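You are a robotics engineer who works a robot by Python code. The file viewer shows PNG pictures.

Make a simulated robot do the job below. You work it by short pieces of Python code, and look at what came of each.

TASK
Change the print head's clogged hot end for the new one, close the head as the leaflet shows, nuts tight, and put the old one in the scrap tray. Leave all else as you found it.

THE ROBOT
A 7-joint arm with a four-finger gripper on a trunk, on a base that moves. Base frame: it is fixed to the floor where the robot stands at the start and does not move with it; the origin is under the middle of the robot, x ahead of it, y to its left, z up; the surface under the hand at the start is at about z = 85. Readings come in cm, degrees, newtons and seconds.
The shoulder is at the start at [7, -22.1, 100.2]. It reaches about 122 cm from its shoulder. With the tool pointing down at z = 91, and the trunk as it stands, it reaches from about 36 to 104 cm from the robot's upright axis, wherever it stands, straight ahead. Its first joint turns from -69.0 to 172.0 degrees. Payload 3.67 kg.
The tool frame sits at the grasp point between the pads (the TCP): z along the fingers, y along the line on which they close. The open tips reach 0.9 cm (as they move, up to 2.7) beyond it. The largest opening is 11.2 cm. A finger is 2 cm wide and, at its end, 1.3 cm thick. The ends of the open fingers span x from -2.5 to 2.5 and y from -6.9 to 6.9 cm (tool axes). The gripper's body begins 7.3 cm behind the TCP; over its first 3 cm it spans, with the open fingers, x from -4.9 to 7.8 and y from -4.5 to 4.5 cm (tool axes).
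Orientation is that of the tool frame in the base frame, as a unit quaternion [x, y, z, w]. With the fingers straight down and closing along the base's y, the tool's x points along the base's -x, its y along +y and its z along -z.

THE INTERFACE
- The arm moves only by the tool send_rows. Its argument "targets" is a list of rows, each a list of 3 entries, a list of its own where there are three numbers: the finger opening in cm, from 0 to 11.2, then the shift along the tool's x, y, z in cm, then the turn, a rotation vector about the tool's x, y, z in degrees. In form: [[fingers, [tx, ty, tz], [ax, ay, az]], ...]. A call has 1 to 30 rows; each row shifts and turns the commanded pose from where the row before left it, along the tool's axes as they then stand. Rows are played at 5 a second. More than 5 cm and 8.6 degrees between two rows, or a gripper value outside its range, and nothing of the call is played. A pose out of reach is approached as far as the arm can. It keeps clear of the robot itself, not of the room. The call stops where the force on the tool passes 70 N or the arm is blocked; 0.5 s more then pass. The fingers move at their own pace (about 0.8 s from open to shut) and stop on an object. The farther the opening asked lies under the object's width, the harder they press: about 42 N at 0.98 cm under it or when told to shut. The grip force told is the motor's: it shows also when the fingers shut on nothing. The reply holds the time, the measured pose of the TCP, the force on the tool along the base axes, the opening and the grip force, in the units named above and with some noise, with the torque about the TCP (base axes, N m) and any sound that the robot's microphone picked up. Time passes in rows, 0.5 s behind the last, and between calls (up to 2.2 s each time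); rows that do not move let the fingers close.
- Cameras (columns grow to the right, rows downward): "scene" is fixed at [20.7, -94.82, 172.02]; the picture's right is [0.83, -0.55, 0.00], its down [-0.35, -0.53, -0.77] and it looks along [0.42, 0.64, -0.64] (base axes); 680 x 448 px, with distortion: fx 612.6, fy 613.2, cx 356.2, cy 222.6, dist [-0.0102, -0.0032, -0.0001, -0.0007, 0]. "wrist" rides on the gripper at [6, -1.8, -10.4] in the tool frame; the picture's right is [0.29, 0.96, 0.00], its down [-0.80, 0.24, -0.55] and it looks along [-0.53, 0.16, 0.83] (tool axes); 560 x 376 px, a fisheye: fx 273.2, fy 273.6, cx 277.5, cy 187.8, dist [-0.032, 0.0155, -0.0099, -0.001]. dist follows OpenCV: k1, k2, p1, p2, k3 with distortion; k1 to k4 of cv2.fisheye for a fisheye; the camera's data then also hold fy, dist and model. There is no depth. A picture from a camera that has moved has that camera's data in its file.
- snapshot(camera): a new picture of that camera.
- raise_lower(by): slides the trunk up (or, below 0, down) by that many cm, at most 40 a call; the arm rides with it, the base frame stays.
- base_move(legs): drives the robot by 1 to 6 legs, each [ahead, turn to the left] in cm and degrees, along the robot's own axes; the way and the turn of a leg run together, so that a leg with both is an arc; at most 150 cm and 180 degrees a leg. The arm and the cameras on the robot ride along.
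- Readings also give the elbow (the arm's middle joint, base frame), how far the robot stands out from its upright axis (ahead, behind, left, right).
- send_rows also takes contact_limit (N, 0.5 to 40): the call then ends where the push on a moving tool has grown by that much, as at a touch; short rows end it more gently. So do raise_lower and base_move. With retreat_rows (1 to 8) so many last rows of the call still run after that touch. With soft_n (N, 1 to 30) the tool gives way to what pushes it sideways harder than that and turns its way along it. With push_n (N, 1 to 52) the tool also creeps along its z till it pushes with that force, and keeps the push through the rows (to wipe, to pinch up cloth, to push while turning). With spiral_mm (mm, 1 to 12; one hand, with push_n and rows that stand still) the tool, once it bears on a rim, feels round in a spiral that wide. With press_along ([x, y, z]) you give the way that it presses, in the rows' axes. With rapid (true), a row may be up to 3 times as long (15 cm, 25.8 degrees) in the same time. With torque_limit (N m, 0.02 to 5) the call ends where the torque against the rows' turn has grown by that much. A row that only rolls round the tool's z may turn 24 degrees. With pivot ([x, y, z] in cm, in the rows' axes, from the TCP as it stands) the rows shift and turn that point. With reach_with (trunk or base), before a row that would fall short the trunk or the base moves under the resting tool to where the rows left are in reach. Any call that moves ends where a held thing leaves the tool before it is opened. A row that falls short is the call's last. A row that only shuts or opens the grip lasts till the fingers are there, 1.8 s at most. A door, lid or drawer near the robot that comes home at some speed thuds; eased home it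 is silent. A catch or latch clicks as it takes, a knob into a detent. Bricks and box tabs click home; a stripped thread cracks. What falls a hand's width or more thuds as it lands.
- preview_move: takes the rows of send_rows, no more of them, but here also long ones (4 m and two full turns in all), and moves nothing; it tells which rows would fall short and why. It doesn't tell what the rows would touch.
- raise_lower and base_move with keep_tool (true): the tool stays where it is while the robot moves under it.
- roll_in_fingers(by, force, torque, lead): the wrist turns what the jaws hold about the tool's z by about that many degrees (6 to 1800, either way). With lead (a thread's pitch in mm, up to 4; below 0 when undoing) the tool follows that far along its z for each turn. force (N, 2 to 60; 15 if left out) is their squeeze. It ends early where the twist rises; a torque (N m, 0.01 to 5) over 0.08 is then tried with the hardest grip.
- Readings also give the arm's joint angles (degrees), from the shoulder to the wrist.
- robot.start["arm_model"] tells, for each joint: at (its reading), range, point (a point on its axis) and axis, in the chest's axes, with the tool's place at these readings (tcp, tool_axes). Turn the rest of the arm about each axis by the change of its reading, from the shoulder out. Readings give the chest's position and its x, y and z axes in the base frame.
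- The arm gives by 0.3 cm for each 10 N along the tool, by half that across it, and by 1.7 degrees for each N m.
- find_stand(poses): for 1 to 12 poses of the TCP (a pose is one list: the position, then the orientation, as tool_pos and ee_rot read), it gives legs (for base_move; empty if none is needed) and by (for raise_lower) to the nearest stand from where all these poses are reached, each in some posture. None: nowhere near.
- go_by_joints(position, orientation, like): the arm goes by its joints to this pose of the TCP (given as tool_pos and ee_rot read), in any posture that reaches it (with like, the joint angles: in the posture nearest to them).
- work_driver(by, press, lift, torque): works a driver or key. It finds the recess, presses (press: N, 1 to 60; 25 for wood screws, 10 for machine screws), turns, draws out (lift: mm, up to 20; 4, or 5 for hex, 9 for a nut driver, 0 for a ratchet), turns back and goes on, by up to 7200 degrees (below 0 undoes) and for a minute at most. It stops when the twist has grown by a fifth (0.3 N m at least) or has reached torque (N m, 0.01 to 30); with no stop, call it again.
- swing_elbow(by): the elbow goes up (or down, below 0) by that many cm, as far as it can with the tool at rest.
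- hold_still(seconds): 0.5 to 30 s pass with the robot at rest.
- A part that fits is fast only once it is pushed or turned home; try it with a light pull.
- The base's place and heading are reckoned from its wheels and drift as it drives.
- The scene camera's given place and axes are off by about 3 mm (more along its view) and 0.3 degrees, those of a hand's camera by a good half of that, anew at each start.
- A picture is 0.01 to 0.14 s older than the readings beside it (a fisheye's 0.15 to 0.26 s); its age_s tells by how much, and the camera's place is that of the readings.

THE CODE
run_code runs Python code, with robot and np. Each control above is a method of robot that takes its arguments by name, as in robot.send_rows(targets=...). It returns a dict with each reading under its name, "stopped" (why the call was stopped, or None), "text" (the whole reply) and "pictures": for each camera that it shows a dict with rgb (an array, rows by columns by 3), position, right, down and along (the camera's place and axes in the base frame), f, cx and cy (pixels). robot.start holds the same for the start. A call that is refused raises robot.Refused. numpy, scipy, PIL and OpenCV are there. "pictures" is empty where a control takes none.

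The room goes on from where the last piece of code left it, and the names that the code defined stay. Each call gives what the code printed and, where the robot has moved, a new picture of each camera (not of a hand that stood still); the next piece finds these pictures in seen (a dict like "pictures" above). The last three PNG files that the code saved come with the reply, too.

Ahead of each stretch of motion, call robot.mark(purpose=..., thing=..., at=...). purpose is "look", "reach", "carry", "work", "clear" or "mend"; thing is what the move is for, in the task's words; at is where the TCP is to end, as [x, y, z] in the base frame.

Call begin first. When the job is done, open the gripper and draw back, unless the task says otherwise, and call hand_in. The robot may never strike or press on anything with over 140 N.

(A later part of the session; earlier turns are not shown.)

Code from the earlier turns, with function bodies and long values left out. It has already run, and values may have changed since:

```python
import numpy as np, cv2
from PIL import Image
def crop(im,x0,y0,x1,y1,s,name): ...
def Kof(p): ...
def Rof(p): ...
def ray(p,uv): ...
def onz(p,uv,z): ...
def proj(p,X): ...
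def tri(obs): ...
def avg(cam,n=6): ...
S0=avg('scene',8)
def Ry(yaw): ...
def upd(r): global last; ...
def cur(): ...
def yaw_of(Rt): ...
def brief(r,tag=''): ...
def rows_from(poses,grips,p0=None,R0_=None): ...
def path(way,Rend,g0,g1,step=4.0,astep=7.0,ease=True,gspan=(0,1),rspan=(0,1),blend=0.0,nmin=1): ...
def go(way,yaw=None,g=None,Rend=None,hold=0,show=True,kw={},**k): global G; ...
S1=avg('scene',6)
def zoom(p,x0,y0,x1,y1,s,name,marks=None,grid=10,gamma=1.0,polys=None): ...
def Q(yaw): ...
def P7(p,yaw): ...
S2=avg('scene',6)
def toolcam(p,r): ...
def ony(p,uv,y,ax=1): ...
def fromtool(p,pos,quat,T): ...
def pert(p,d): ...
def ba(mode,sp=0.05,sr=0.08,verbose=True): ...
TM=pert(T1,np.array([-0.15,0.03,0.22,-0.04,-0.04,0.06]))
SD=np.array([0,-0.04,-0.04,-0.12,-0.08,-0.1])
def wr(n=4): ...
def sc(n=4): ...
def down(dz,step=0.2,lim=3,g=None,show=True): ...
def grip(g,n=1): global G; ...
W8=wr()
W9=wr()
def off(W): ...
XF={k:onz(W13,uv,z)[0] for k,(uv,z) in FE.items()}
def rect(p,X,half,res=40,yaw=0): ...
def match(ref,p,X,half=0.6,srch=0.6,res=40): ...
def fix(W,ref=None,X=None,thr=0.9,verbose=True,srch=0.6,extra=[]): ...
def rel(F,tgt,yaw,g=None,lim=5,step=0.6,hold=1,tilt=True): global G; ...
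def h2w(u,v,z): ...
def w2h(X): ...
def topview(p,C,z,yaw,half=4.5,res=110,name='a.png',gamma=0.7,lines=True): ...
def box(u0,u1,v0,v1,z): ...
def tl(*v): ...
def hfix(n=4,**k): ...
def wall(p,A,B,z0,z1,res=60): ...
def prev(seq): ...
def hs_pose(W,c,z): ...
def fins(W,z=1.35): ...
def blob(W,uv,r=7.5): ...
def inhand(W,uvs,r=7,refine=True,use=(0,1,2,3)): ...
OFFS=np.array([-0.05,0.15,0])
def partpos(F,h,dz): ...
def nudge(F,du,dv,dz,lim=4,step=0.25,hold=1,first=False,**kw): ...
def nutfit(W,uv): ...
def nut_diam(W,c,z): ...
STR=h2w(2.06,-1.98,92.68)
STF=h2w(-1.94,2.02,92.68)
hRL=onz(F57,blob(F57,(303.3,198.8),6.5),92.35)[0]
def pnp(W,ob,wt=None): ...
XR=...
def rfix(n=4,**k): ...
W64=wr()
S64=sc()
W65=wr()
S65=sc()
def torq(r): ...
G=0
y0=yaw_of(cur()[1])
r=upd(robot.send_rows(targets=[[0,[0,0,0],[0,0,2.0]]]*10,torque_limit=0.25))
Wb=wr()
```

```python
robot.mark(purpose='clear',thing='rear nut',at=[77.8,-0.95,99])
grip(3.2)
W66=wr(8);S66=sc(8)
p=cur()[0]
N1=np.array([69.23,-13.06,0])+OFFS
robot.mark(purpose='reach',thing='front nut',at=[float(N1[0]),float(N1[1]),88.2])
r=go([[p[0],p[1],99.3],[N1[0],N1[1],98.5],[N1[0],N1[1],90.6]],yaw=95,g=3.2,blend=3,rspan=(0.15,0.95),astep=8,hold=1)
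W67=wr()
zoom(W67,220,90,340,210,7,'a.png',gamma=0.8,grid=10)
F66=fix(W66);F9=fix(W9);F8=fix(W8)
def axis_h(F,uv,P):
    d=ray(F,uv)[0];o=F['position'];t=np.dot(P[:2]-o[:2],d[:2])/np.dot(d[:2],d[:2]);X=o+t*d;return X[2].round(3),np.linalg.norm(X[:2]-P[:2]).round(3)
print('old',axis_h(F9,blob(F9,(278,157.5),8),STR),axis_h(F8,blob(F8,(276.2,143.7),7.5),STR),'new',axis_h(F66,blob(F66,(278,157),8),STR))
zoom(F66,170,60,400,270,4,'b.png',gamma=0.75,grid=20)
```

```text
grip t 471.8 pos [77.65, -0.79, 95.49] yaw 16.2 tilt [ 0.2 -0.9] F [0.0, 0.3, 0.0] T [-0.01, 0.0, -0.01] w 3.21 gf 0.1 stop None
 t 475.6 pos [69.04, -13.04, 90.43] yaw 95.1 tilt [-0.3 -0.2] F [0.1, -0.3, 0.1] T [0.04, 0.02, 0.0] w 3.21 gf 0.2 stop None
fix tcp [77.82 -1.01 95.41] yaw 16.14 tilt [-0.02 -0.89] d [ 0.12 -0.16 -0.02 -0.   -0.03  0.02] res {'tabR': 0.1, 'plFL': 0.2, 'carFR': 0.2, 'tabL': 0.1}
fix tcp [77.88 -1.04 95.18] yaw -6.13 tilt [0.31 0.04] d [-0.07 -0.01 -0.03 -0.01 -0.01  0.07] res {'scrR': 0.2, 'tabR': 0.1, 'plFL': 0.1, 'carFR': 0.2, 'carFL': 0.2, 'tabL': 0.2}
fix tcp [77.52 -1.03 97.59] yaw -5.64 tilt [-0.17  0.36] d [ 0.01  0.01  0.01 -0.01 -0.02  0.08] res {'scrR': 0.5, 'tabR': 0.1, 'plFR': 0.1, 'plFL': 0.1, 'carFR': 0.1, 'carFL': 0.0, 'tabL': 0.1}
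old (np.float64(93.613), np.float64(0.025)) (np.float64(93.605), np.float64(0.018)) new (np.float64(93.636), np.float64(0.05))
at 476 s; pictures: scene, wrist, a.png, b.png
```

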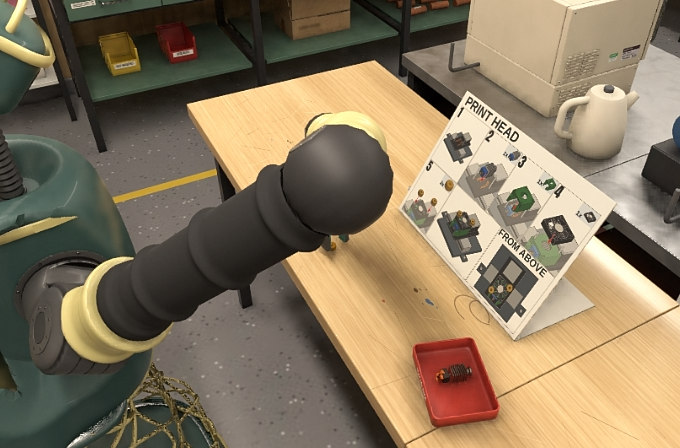

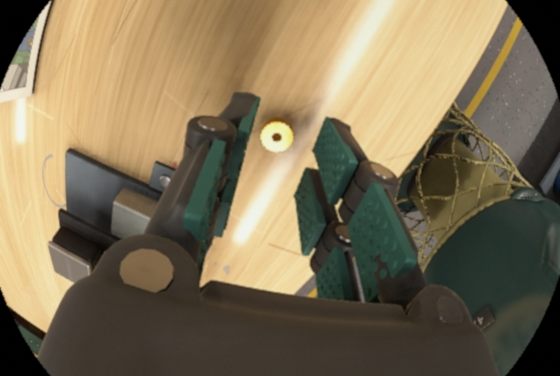

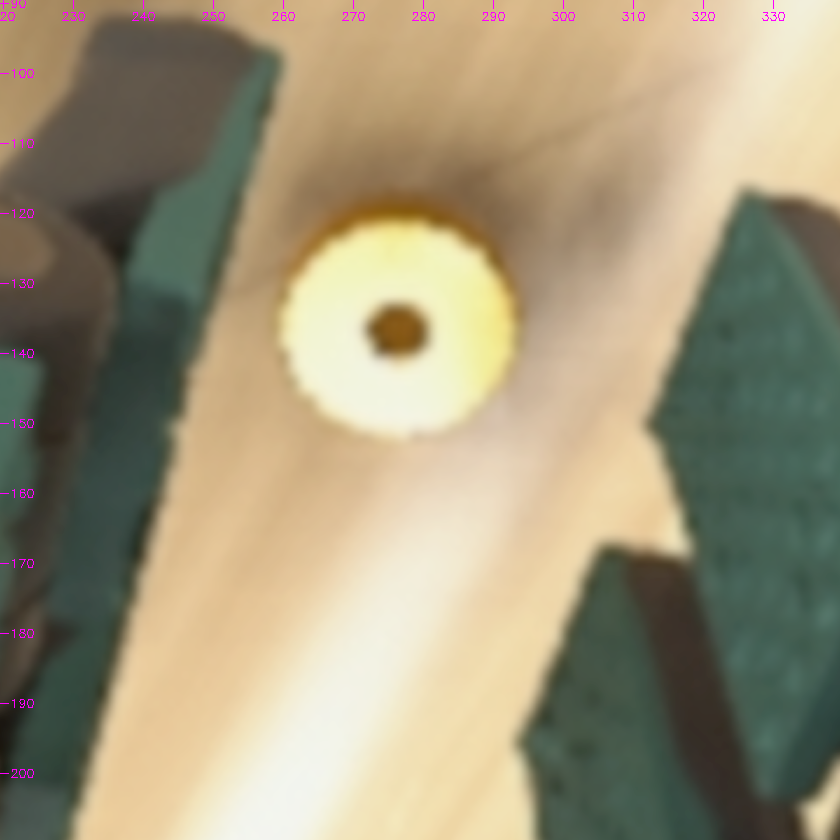

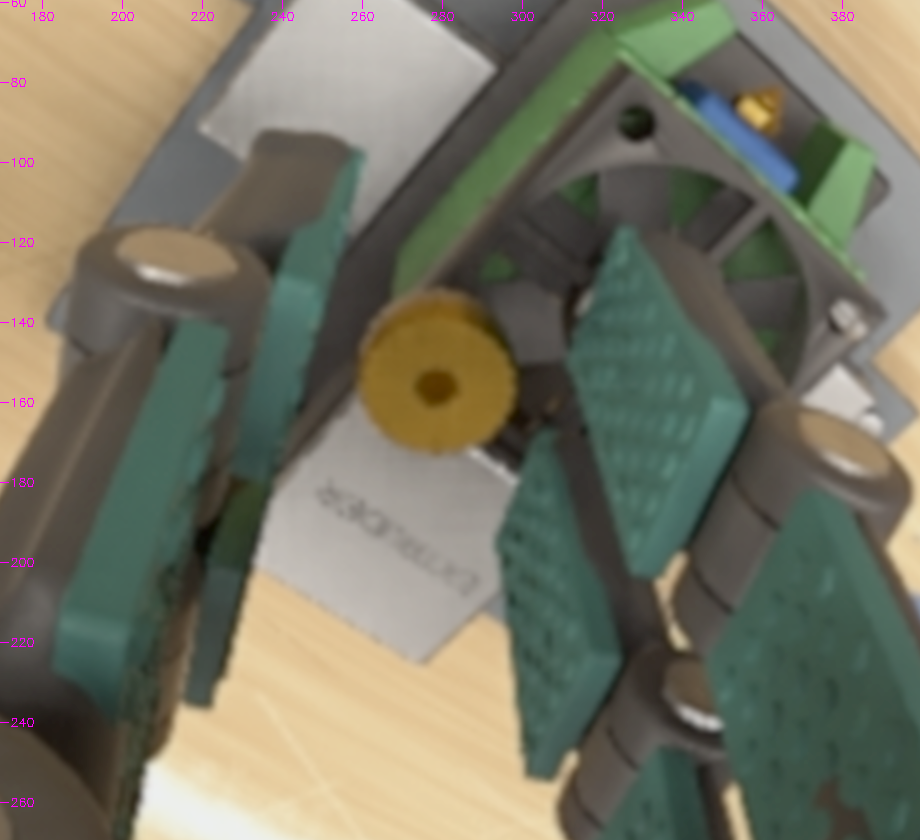

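```python
c=blob(W67,(276.3,136.7),r=8)
zt=4.08
n=ony(TM,c,zt,2)[0];print(c,n,W67['tcp'][2]-86.42,'diam',np.linalg.norm(np.diff(ony(TM,[(259.6,136.4),(293.4,136.4)],zt,2),axis=0)))
d=n-[0,0,1.82];k=4
r=upd(robot.send_rows(targets=[[3.2,[float(d[0]/k),float(d[1]/k),float(d[2]/k)],[0,0,0]]]*k,contact_limit=4));brief(r)
W68=wr();c=blob(W68,(278.3,157),r=9);e=ony(TM,c,1.8,2)[0];print(c,e)
e=np.clip(e[:2]*0.7,-0.2,0.2)
r=upd(robot.send_rows(targets=[[0.9,[float(e[0]),float(e[1]),0],[0,0,0]],[0.9,[0,0,0],[0,0,0]],[0.9,[0,0,0],[0,0,0]]]));G=0.9;brief(r)
W69=wr()
zoom(W69,220,100,340,220,6,'c.png',gamma=0.8,grid=10,marks=proj(TM,[0,0,1.78]))
if 1.55<r['grip_width']<1.75:
    p=cur()[0];T=STF+[0,0,4.4]+[-0.08,0.2,0]
    robot.mark(purpose='carry',thing='front nut',at=[float(STF[0]),float(STF[1]),95.7])
    r=go([[p[0],p[1],100],[T[0],T[1],100.5],T],yaw=178,blend=3,rspan=(0.1,0.92),astep=8,hold=1)
    print(r['joint angles'])
    F70=rfix(8)
    zoom(F70,170,10,420,240,4.6,'a.png',gamma=0.7,grid=20,marks=proj(F70,list(XR.values())+[STR+[0,0,0.93],STF]))
```

```text
[276.33060665 136.84290214] [ 0.04104762 -0.13796899  4.08      ] 4.023970505566311 diam 1.908471517413343
 t 477.1 pos [69.31, -13.02, 88.17] yaw 95.1 tilt [-0.2 -0.3] F [0.0, -0.5, -0.6] T [0.02, 0.01, 0.03] w 3.21 gf 0.0 stop None
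[279.41762984 160.87008784] [-0.22600047  0.11287398  1.8       ]
 t 478.3 pos [69.12, -12.9, 88.23] yaw 95.1 tilt [-0.3 -0.2] F [0.0, -0.3, -0.3] T [-0.01, 0.0, -0.01] w 1.68 gf 24.9 stop None
 t 482.2 pos [74.49, 3.56, 97.1] yaw 177.9 tilt [-0.1 -0.1] F [0.6, 0.4, -0.1] T [0.01, 0.0, 0.0] w 1.68 gf 25.3 stop None
[129.5, 24.3, 66.2, 110.6, -57.4, -74.3, -103.9]
fix tcp [74.58  3.38 97.27] yaw 177.81 tilt [-0.07  0.01] d [ 0.09 -0.13  0.17  0.09 -0.03 -0.04] res {'scrL': 0.3, 'motFL': 0.4, 'plRR': 0.1}
   head frame u,v,z [-1.63, 2.14, 97.27] nut bottom [-1.64, 2.14, 94.27]
at 482 s; pictures: scene, wrist, c.png, a.png
```

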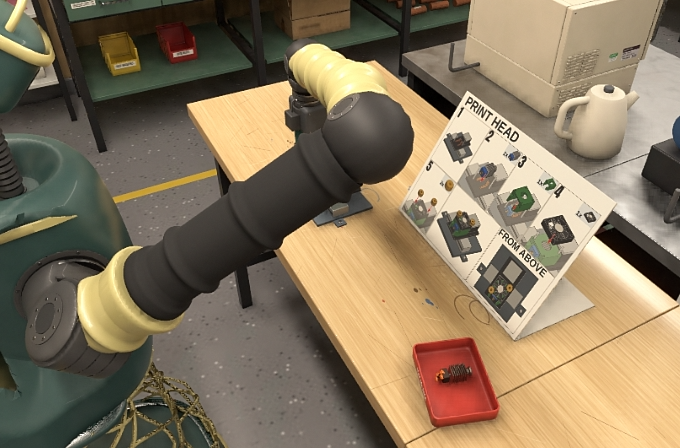

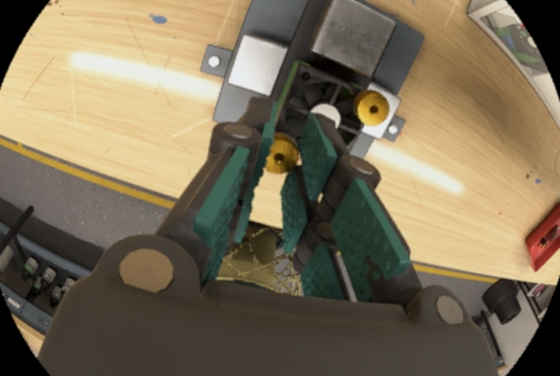

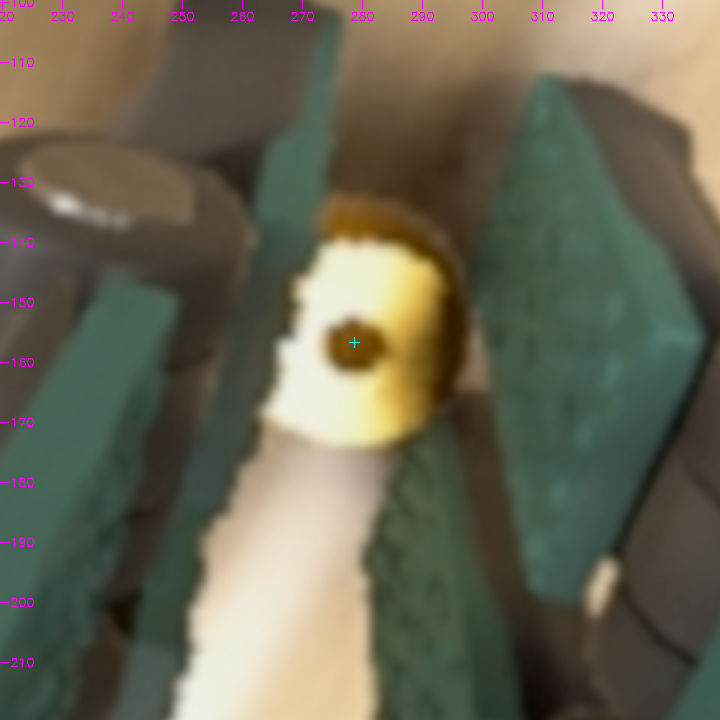

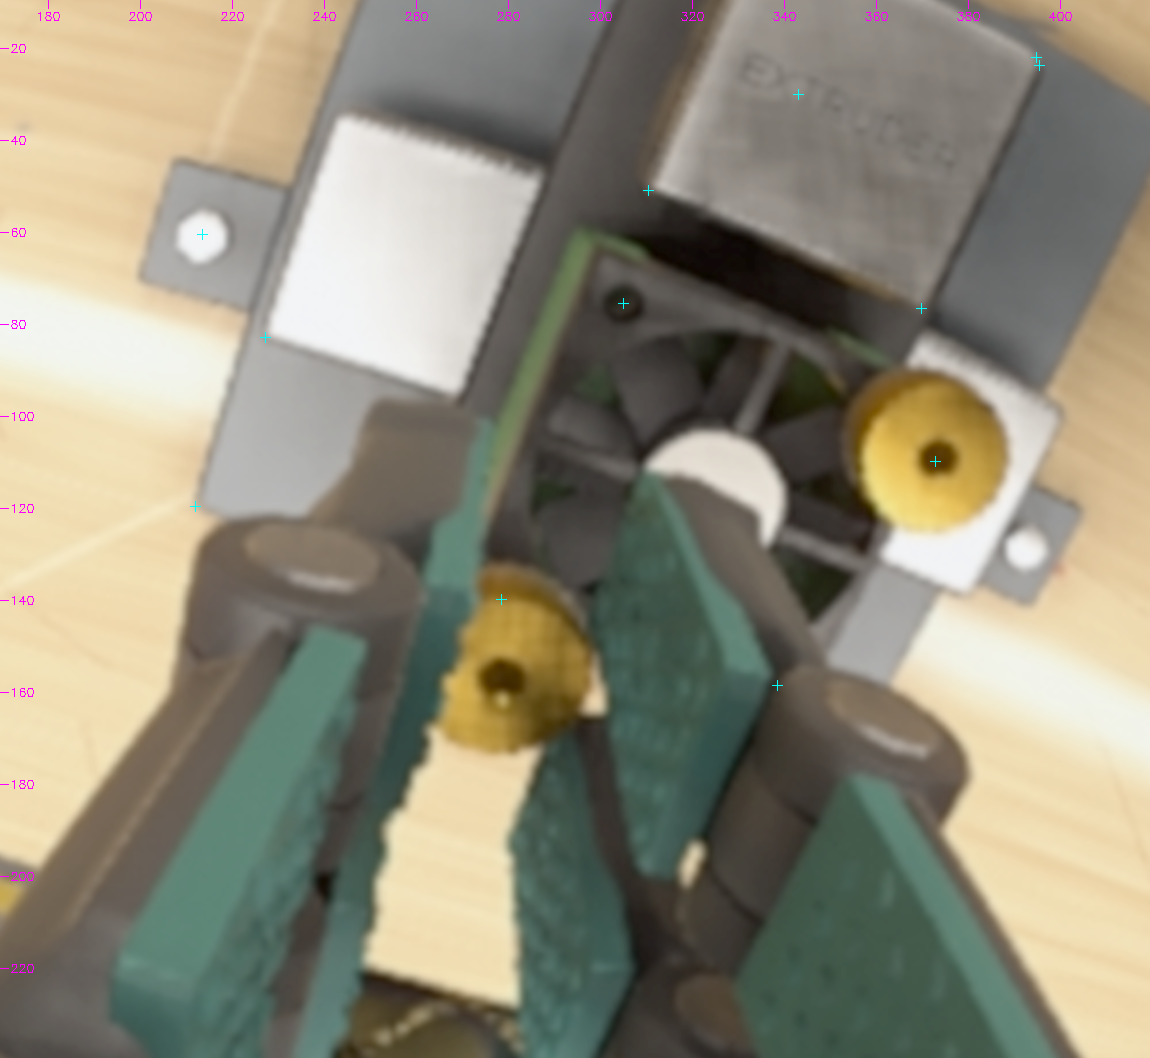

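```python
W70=wr(8)
ob=[(hRL,blob(W70,(304.8,75.3),7),0.6),(STR+[0,0,0.93],blob(W70,(373.3,108.8),7),0.5),(XR['scrL'],(213.3,60.7),0.5),(XF['scrR'],(392.5,128.7),0.8),(XR['plFL'],(211.7,119.5),0.6),(XR['railL'],(227.5,83),0.6),(XR['motFL'],(311,50.7),0.8)]
P70=pnp(W70,ob)
XR2={'hRL':onz(P70,ob[0][1],92.35)[0],'nutR':onz(P70,ob[1][1],93.61)[0],'scrL':onz(P70,(213.3,60.7),85.8)[0],'scrR':onz(P70,(392.5,128.7),85.8)[0],'plFL':onz(P70,(211.7,119.5),85.82)[0],
'railL':onz(P70,(227.5,83),87.8)[0],'railL2':onz(P70,(243,34),87.8)[0],'railR':onz(P70,(399.5,98),87.8)[0],'railR2':onz(P70,(379.5,138),87.8)[0],'motFL':onz(P70,(311,50.7),90.92)[0],'motFR':onz(P70,(369.5,76.5),90.92)[0],'tabL':onz(P70,(208,43.7),85.65)[0]}
def rfix2(n=4,**k):
    F=fix(wr(n),ref=P70,X=XR2,**k); o=w2h(F['tcp']+F['Rt'].apply([0,0,3.0]));print('   nut bottom',o.round(2).tolist()); return F,o
o=w2h(P70['tcp']+P70['Rt'].apply([0,0,3.0]));print(o)
r=nudge(P70,-1.94-o[0],2.02-o[1],93.25-o[2],lim=3,first=False)
F71,o=rfix2()
```

```text
pnp [-1.65  2.16 97.26] d [ 0.08 -0.1   0.15 -0.05 -0.02 -0.21] tilt [-0.09 -0.13] res [[0.5, -1.0], [-0.3, 0.5], [0.0, -0.2], [0.6, 0.3], [0.2, 0.2], [-0.3, -0.1], [-0.4, 0.1]]
[-1.64911303  2.15756413 94.25546047]
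nudge t 483.6 pos [74.11, 3.6, 96.26] yaw 177.9 tilt [-0.1 -0.1] F [-0.4, 0.0, 0.0] T [0.02, -0.01, -0.04] w 1.68 gf 25.1 stop None
fix tcp [74.16  3.29 96.19] yaw 177.60 tilt [-0.01 -0.05] d [ 0.09 -0.21  0.01  0.02  0.03 -0.15] res {'hRL': 0.1, 'nutR': 0.1, 'scrL': 0.2, 'scrR': 0.3, 'plFL': 1.9, 'railL': 0.1, 'railL2': 0.1, 'railR': 0.0, 'railR2': 0.1, 'motFL': 0.4, 'motFR': 0.8, 'tabL': 0.1}
   nut bottom [-2.03, 2.0, 93.19]
at 484 s; pictures: scene, wrist
```

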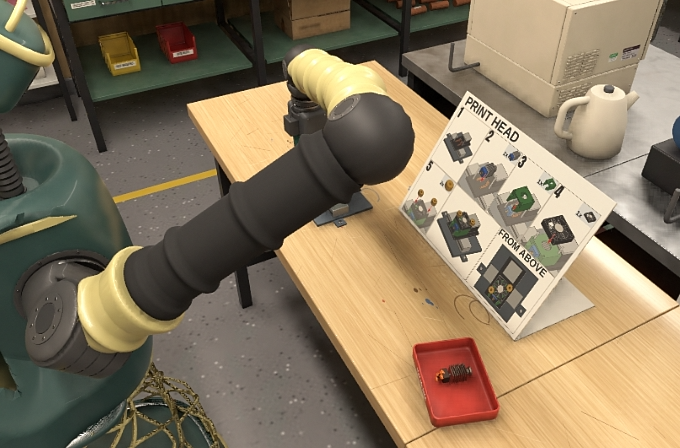

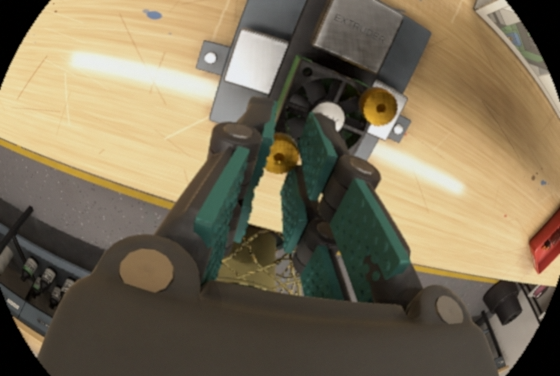

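```python
r=nudge(F71,0.06,0.01,-1.0,lim=3,step=0.1,hold=0,first=True)
F72,o=rfix2()
zoom(F72,220,100,340,220,7,'a.png',gamma=0.8,grid=10,marks=proj(TM,[0,0,1.78]))
```

```text
nudge t 485.4 pos [74.25, 3.5, 95.63] yaw 177.9 tilt [-0.1 -0.2] F [-0.5, 0.9, 0.5] T [-0.04, 0.03, 0.05] w 1.68 gf 25.1 stop stopped in row 6: the force on the tool changed by as much as was asked; the commanded pose now lies on the row's line, as far along as the tool got
fix tcp [74.25  3.27 95.65] yaw 177.59 tilt [-0.13 -0.08] d [ 0.05 -0.17  0.05 -0.05 -0.01 -0.16] res {'hRL': 0.3, 'nutR': 0.0, 'scrL': 0.2, 'scrR': 0.2, 'railL': 0.2, 'railL2': 0.1, 'railR': 0.3, 'railR2': 0.3, 'motFL': 0.5, 'motFR': 1.0, 'tabL': 0.1}
   nut bottom [-1.96, 1.98, 92.65]
at 485 s; pictures: scene, wrist, a.png
```

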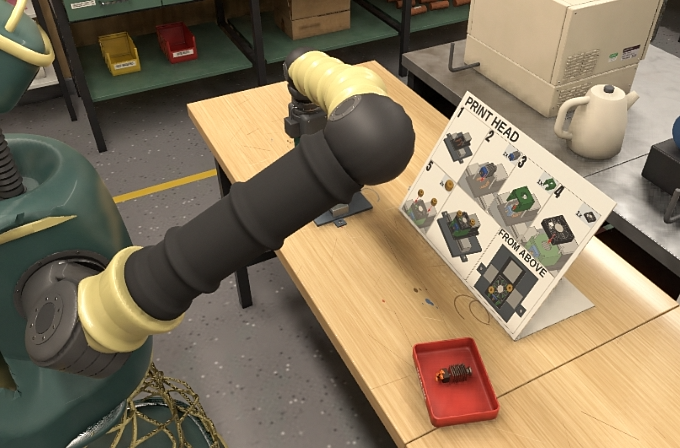

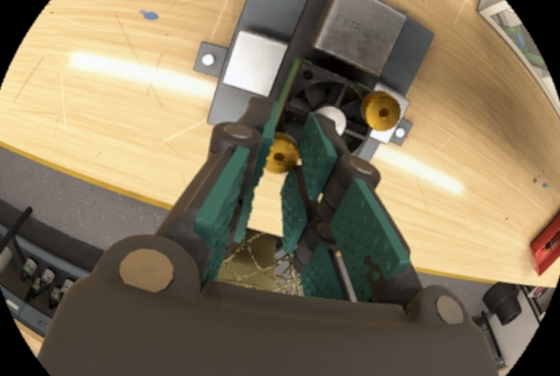

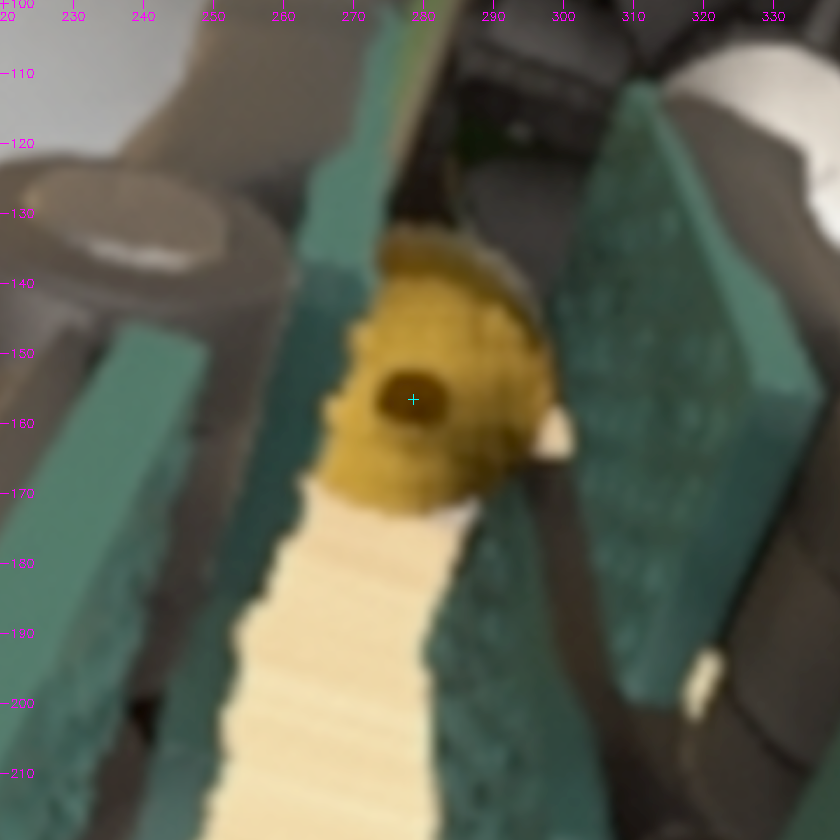

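```python
robot.mark(purpose='work',thing='front nut',at=[74.25,3.45,95.3])
r=upd(robot.send_rows(targets=[[G,[0,0,0.08],[0,0,0]]]));brief(r)
r=upd(robot.roll_in_fingers(by=1000,force=20,torque=0.3,lead=0.7))
print(r['text']);brief(r)
W73=wr();S73=sc()
c=blob(W73,(278.3,158),8);print(c)
zoom(W73,170,60,400,270,5,'a.png',gamma=0.75,grid=20,marks=proj(TM,[[0,0,1.78],[0,0,1.4]]))
zoom(S73,295,160,355,210,17,'b.png',gamma=0.6)
```

```text
t 485.6 pos [74.25, 3.5, 95.63] yaw 177.9 tilt [-0.1 -0.2] F [-0.6, 1.0, 0.6] T [-0.01, 0.04, 0.02] w 1.68 gf 25.6 stop None
time_s: 542.4
tool_pos: [74.11, 3.56, 95.37]
ee_rot: [-0.634, 0.773, 0.001, -0.003]
ft_force: [-0.2, -0.2, -0.2]
mean force: [0.35, -0.01, -0.22]
ft_torque: [-0.01, -0.02, -0.03]
grip_width: 2.55
finger_force: 0.0
joint angles: [144.2, 14.2, 46.7, 111.7, -41.2, -58.5, -17.3]
elbow: [51.99, -32.5, 140.63]
trunk travel left (down, up): [-45.4, 38.6]
robot x, y, heading: [13.01, 0.09, -0.0]
stands out: [67.5, 28.0, 30.0, 40.9]
chest position: [13.2, -0.01, 100.5]
chest axes: [[1.0, 0.0, 0.0], [0.0, 1.0, 0.0], [0.0, 0.0, 1.0]]
fingers rolled: 1000.0
strokes: 7
 t 542.4 pos [74.11, 3.56, 95.37] yaw 78.7 tilt [-0.3 -0.1] F [-0.2, -0.2, -0.2] T [-0.01, -0.02, -0.03] w 2.55 gf 0.0 stop None
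[280.63319531 158.13768116]
at 542 s; pictures: scene, wrist, a.png, b.png
```

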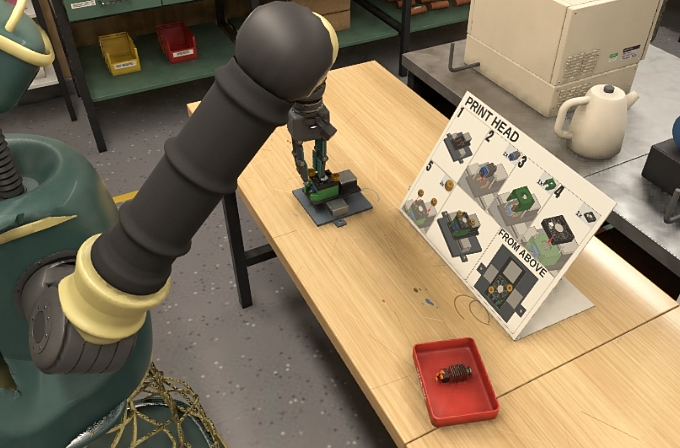

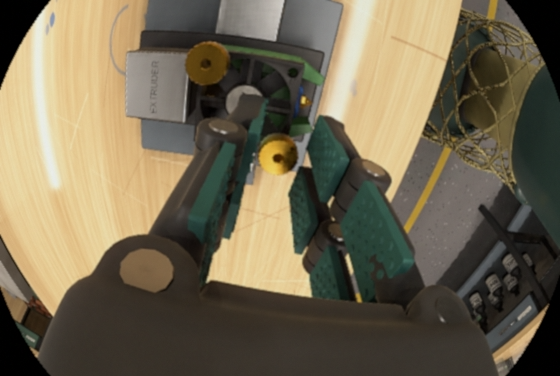

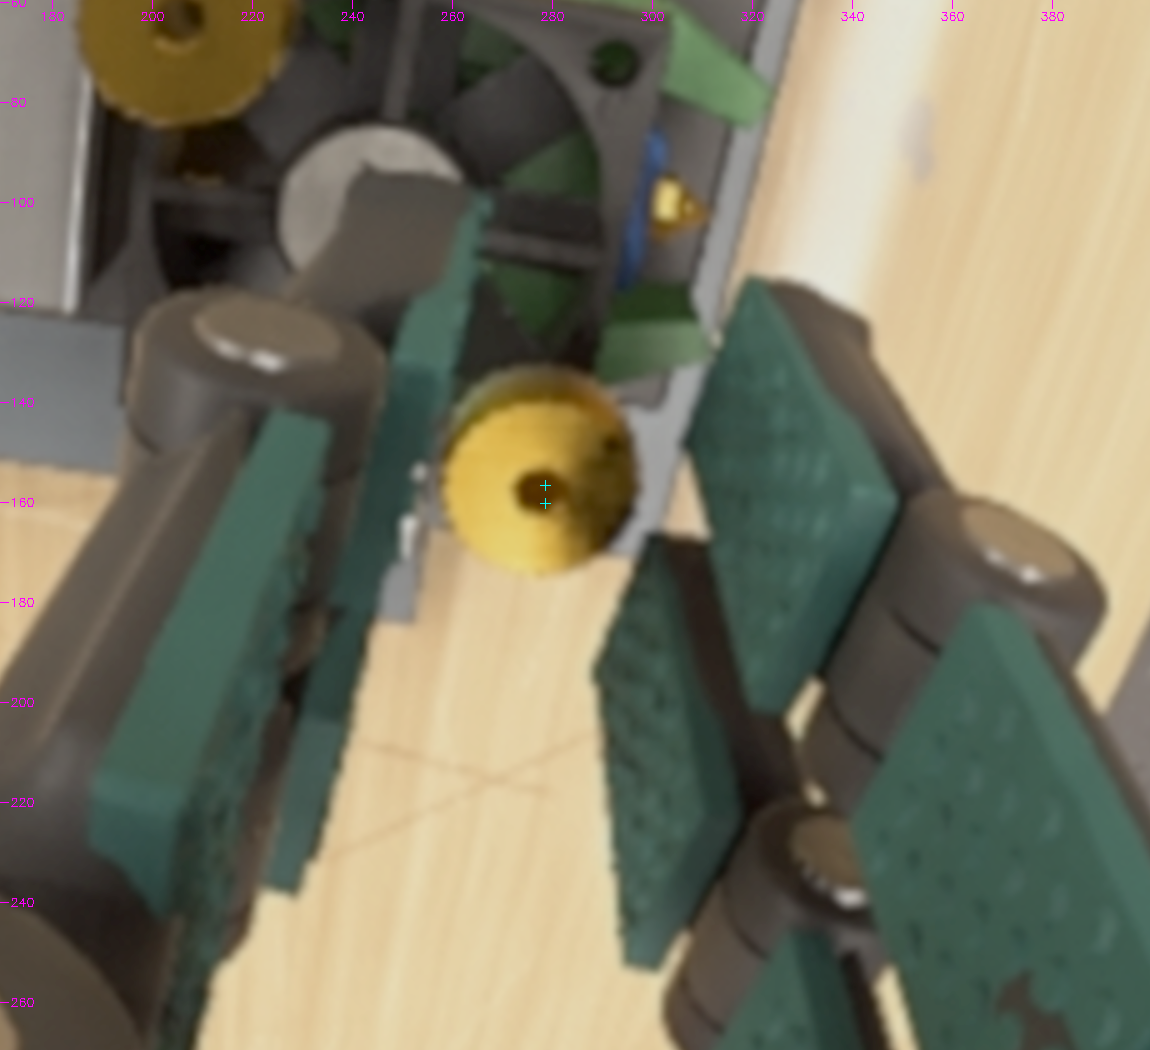

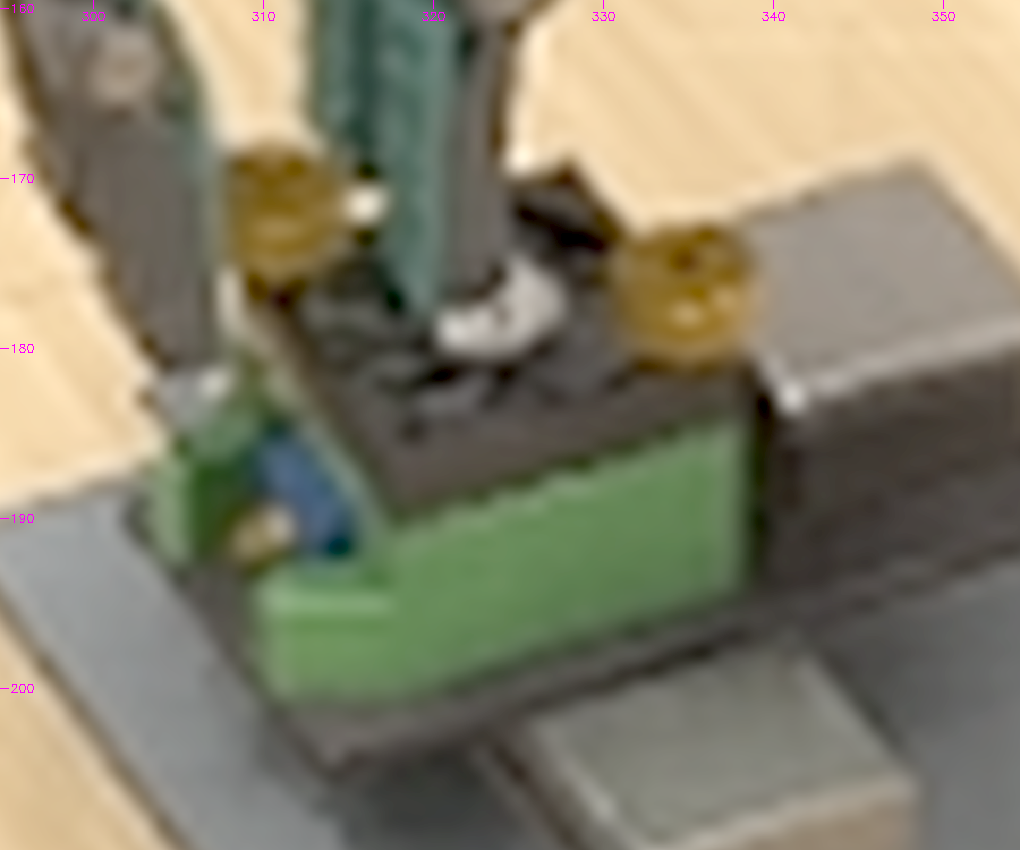

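```python
r=upd(robot.send_rows(targets=[[2.55,[0,0,-0.15],[0,0,0]]]));brief(r)
r=upd(robot.roll_in_fingers(by=900,force=20,torque=0.3,lead=0.7))
print(r['text']);brief(r)
W74=wr(8);S74=sc(8)
zoom(W74,170,60,400,270,5,'a.png',gamma=0.75,grid=20,marks=proj(TM,[[0,0,1.78],[0,0,1.4]]))
zoom(S74,295,160,355,210,17,'b.png',gamma=0.6)
```

```text
t 542.8 pos [74.09, 3.41, 95.45] yaw 78.8 tilt [-0.3 -0.1] F [0.2, 0.1, -0.2] T [0.0, 0.0, -0.02] w 2.55 gf 0.2 stop None
time_s: 586.8
tool_pos: [74.18, 3.36, 95.3]
ee_rot: [-0.576, 0.817, 0.001, -0.006]
ft_force: [-0.4, 0.8, 0.4]
mean force: [0.01, 0.17, -0.15]
ft_torque: [0.04, 0.0, 0.0]
grip_width: 2.55
finger_force: 0.1
joint angles: [147.7, 10.6, 41.9, 111.5, -34.8, -55.2, -14.5]
elbow: [49.54, -29.39, 142.81]
trunk travel left (down, up): [-45.4, 38.6]
robot x, y, heading: [13.01, 0.09, -0.0]
stands out: [68.0, 28.0, 30.0, 37.7]
chest position: [13.22, -0.02, 100.51]
chest axes: [[1.0, 0.0, -0.0002], [0.0, 1.0, 0.0002], [0.0002, -0.0002, 1.0]]
fingers rolled: 529.0
strokes: 6
stopped: it turns too hard, or the strokes slip, at about 0.21 N m
 t 586.8 pos [74.18, 3.36, 95.3] yaw 70.4 tilt [-0.6 -0.3] F [-0.4, 0.8, 0.4] T [0.04, 0.0, 0.0] w 2.55 gf 0.1 stop it turns too hard, or the strokes slip, at about 0.21 N m
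at 587 s; pictures: scene, wrist, a.png, b.png
```

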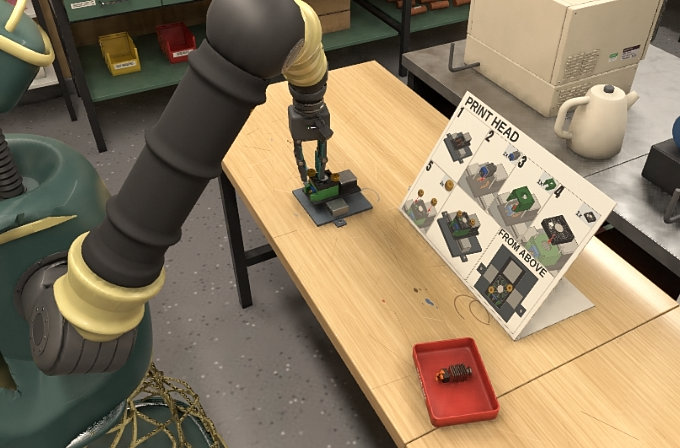

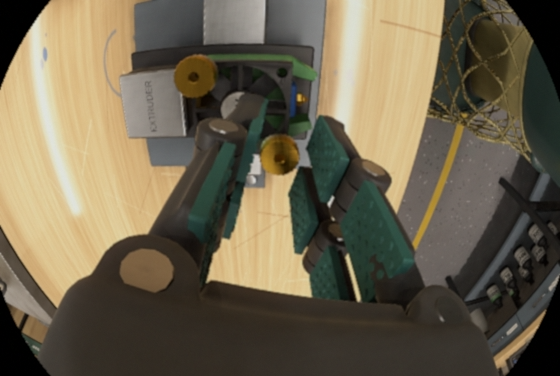

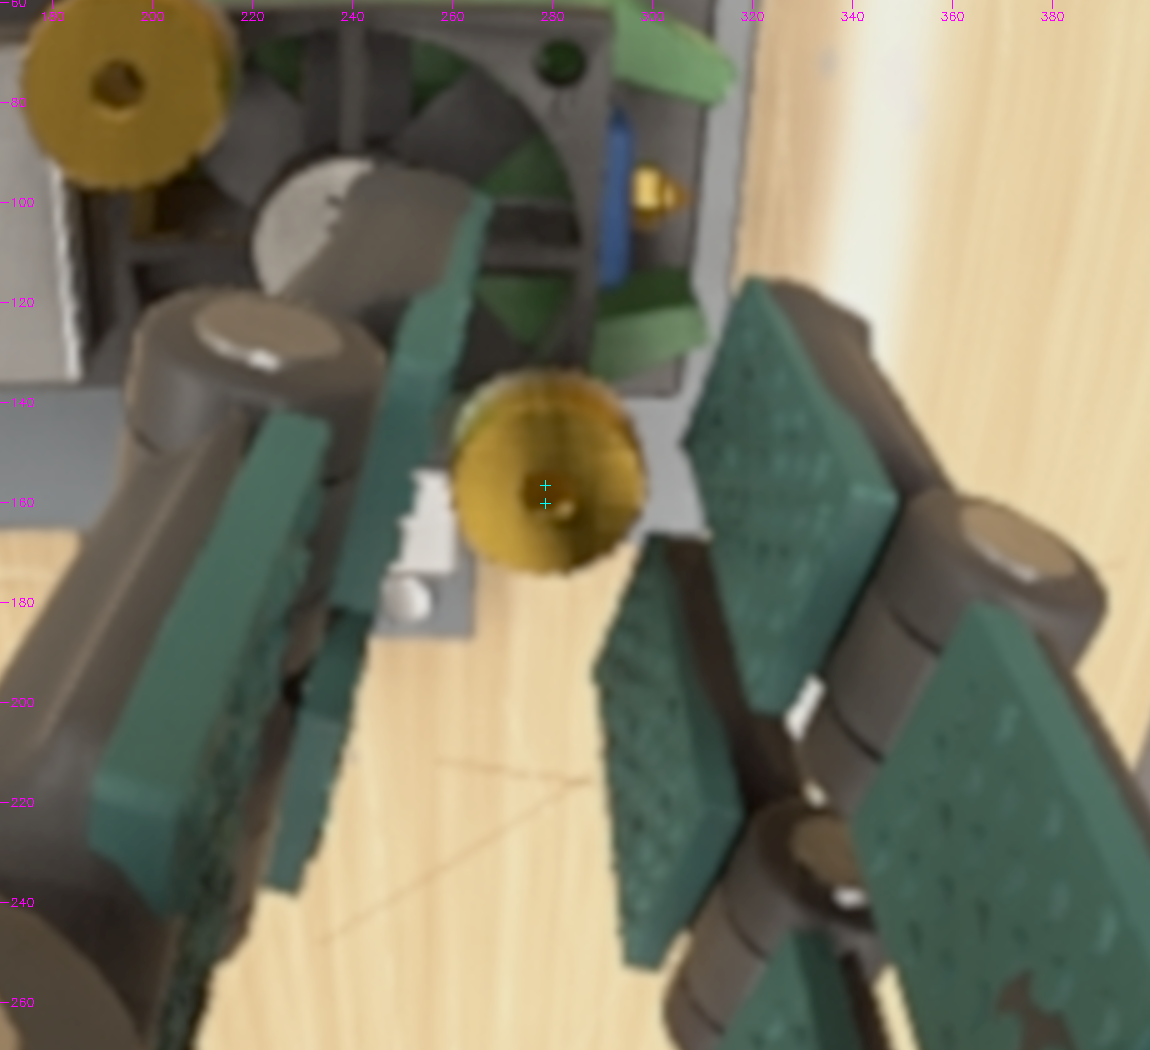

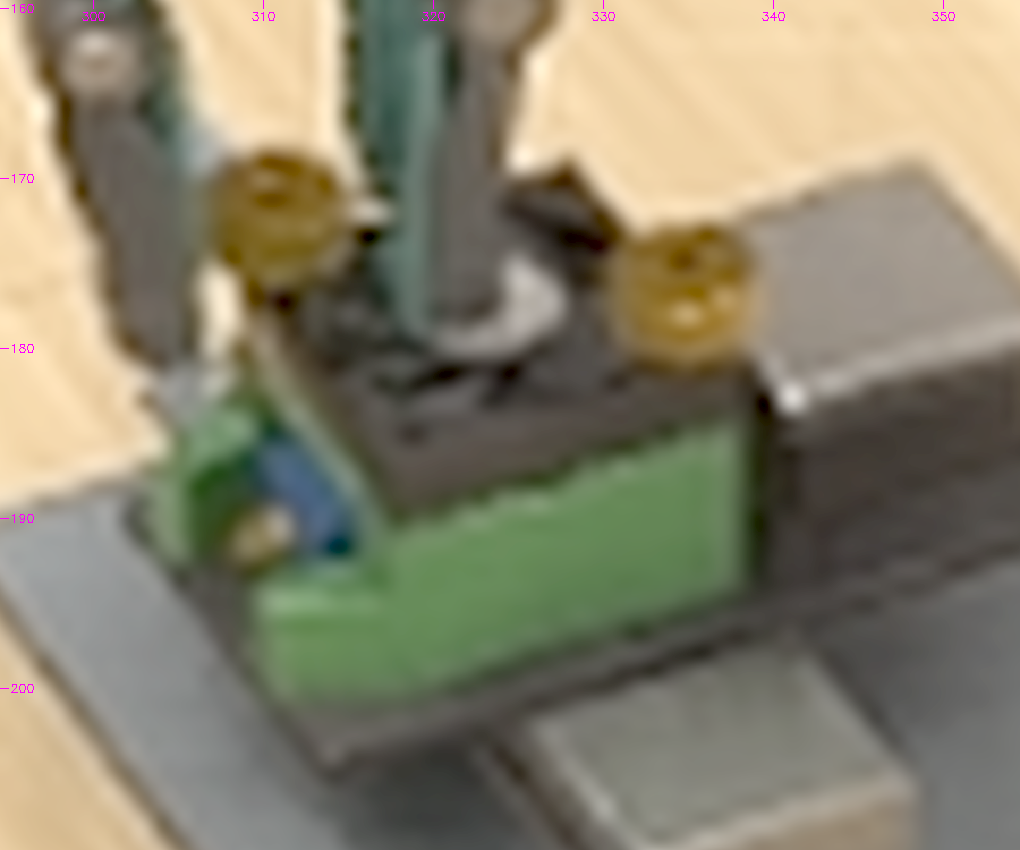

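```python
G=2.55
p=cur()[0]
robot.mark(purpose='clear',thing='print head',at=[70,1,109])
r=go([[p[0],p[1],101],[70,1,109]],yaw=20,g=11.2,gspan=(0.4,1),blend=3,rspan=(0.3,1),astep=8,step=3,hold=2)
SF=sc(16);WF=wr(8)
S0c=pert(S0,SD)
def zz(p,x0,y0,x1,y1,s):
    zoom(p,x0,y0,x1,y1,s,'t.png',gamma=0.65);return np.array(Image.open('t.png'))
A=np.hstack([zz(S0c,298,162,346,208,12),zz(SF,298,162,346,208,12)])
import os;os.remove('t.png')
Image.fromarray(A).save('a.png')
zoom(WF,190,40,370,220,6,'b.png',gamma=0.75,grid=20)
# top edge of each nut against the table, start and now
def edge(p,u,v0,v1):
    b=p['rgb'][v0:v1,u-1:u+2].astype(float).mean((1,2));hi=b[0];lo=b.min();i=np.argmax(b<(hi+lo)/2);return round(v0+i-1+(b[i-1]-(hi+lo)/2)/(b[i-1]-b[i]),2)
for nm,u,v0,v1 in (('front',312,164,172),('rear',335,168,176)): print(nm,edge(S0,u,v0,v1),edge(S2,u,v0,v1),'now',edge(SF,u,v0,v1))
D=np.abs(cv2.GaussianBlur(SF['rgb'],(3,3),0).astype(int)-cv2.GaussianBlur(S1['rgb'],(3,3),0).astype(int)).max(2)
Image.fromarray(np.clip(D*4,0,255).astype(np.uint8)).resize((1020,672)).save('c.png')
```

```text
t 589.7 pos [70.1, 0.95, 109.05] yaw 19.8 tilt [-0.   0.1] F [-0.8, -0.7, -0.3] T [0.02, 0.02, -0.01] w 11.21 gf 0.0 stop None
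front 168.36 168.78 now 168.43
rear 172.65 172.62 now 172.64
at 590 s; pictures: scene, wrist, a.png, b.png, c.png
```

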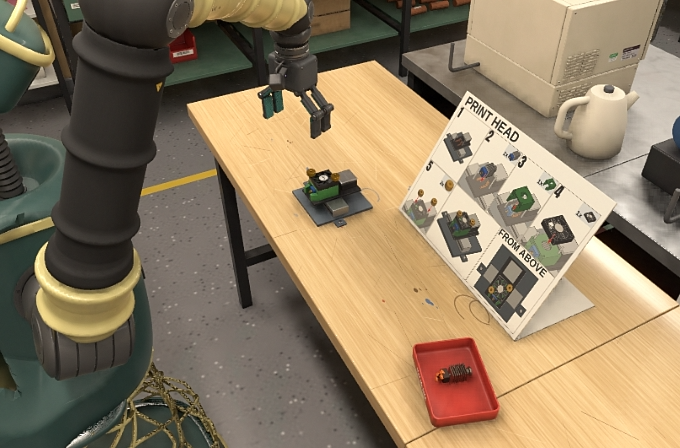

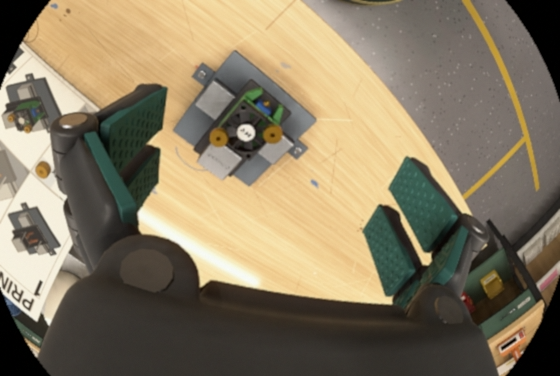

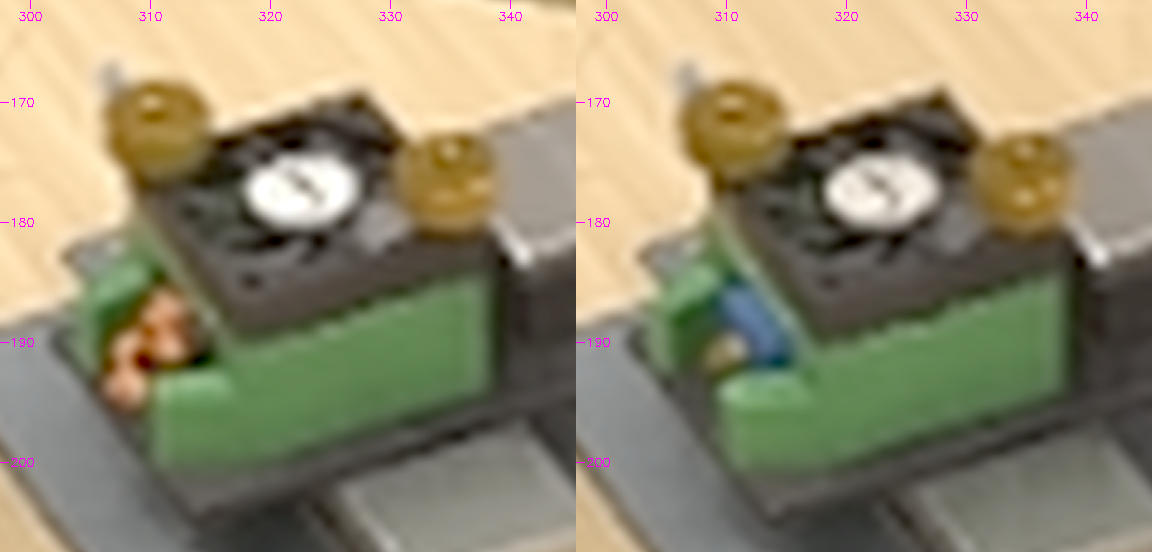

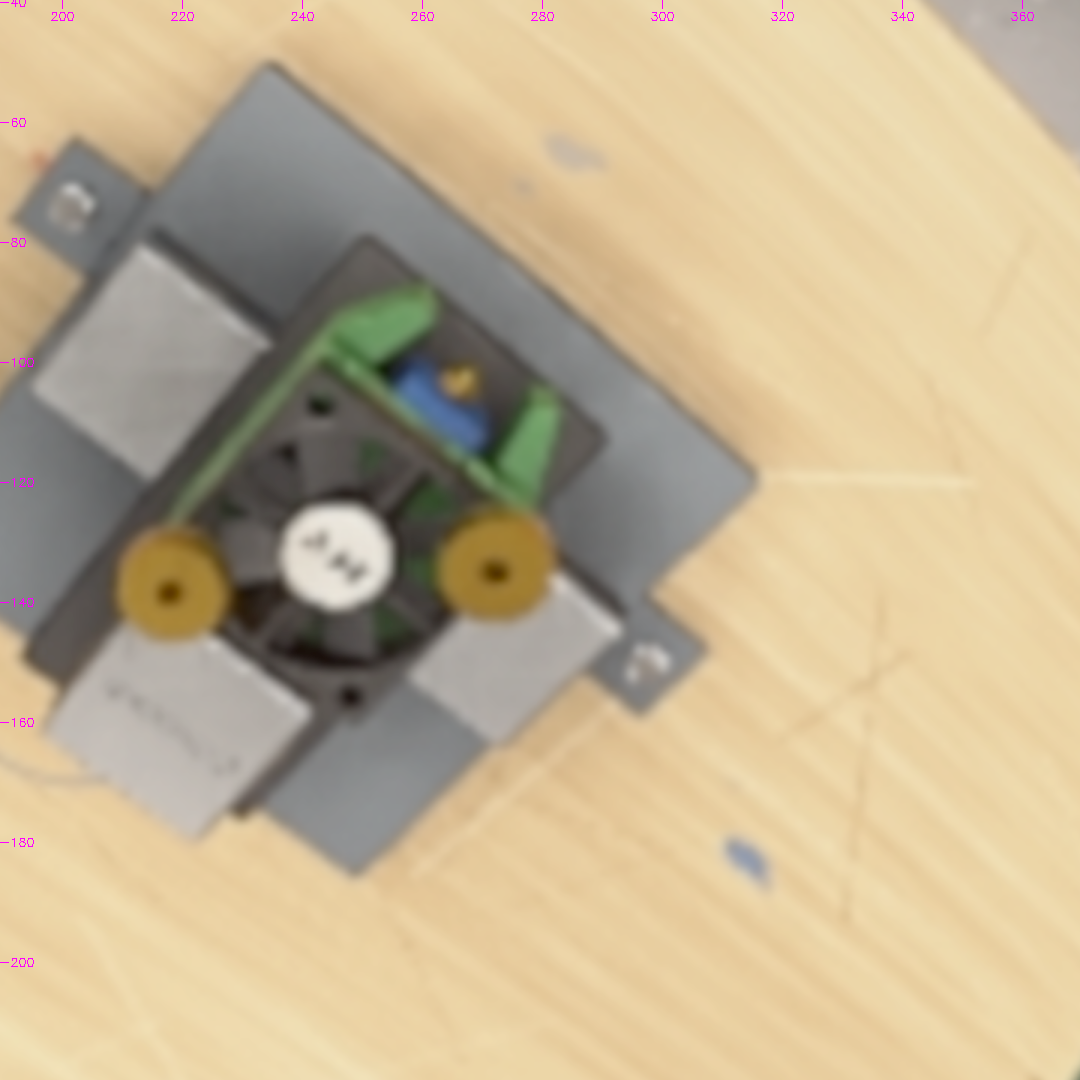

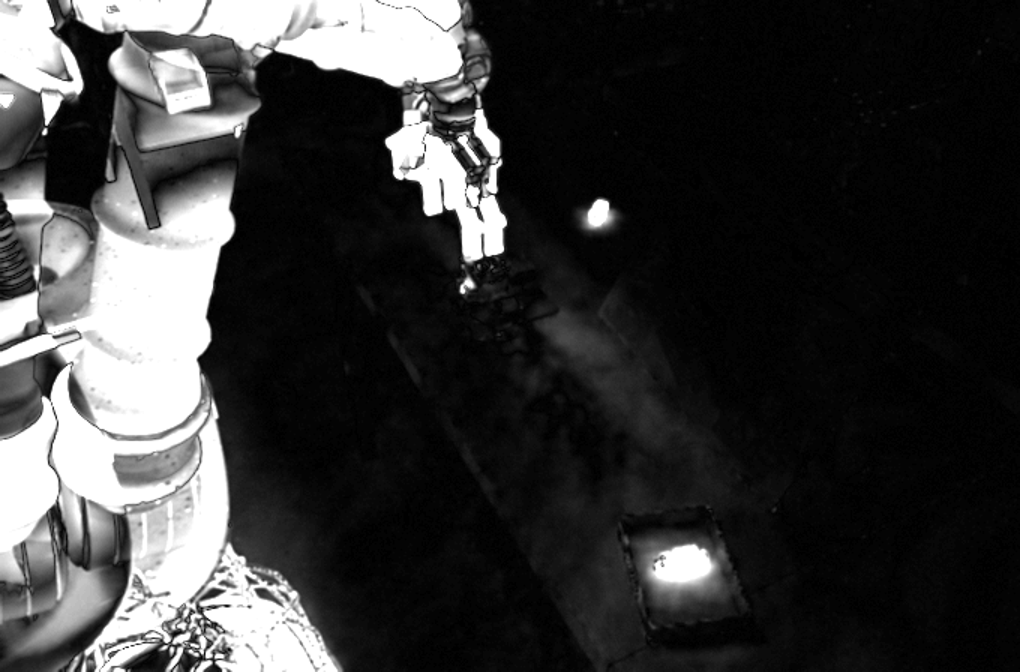

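Request:
hand_in()

```text
Handed in.
```

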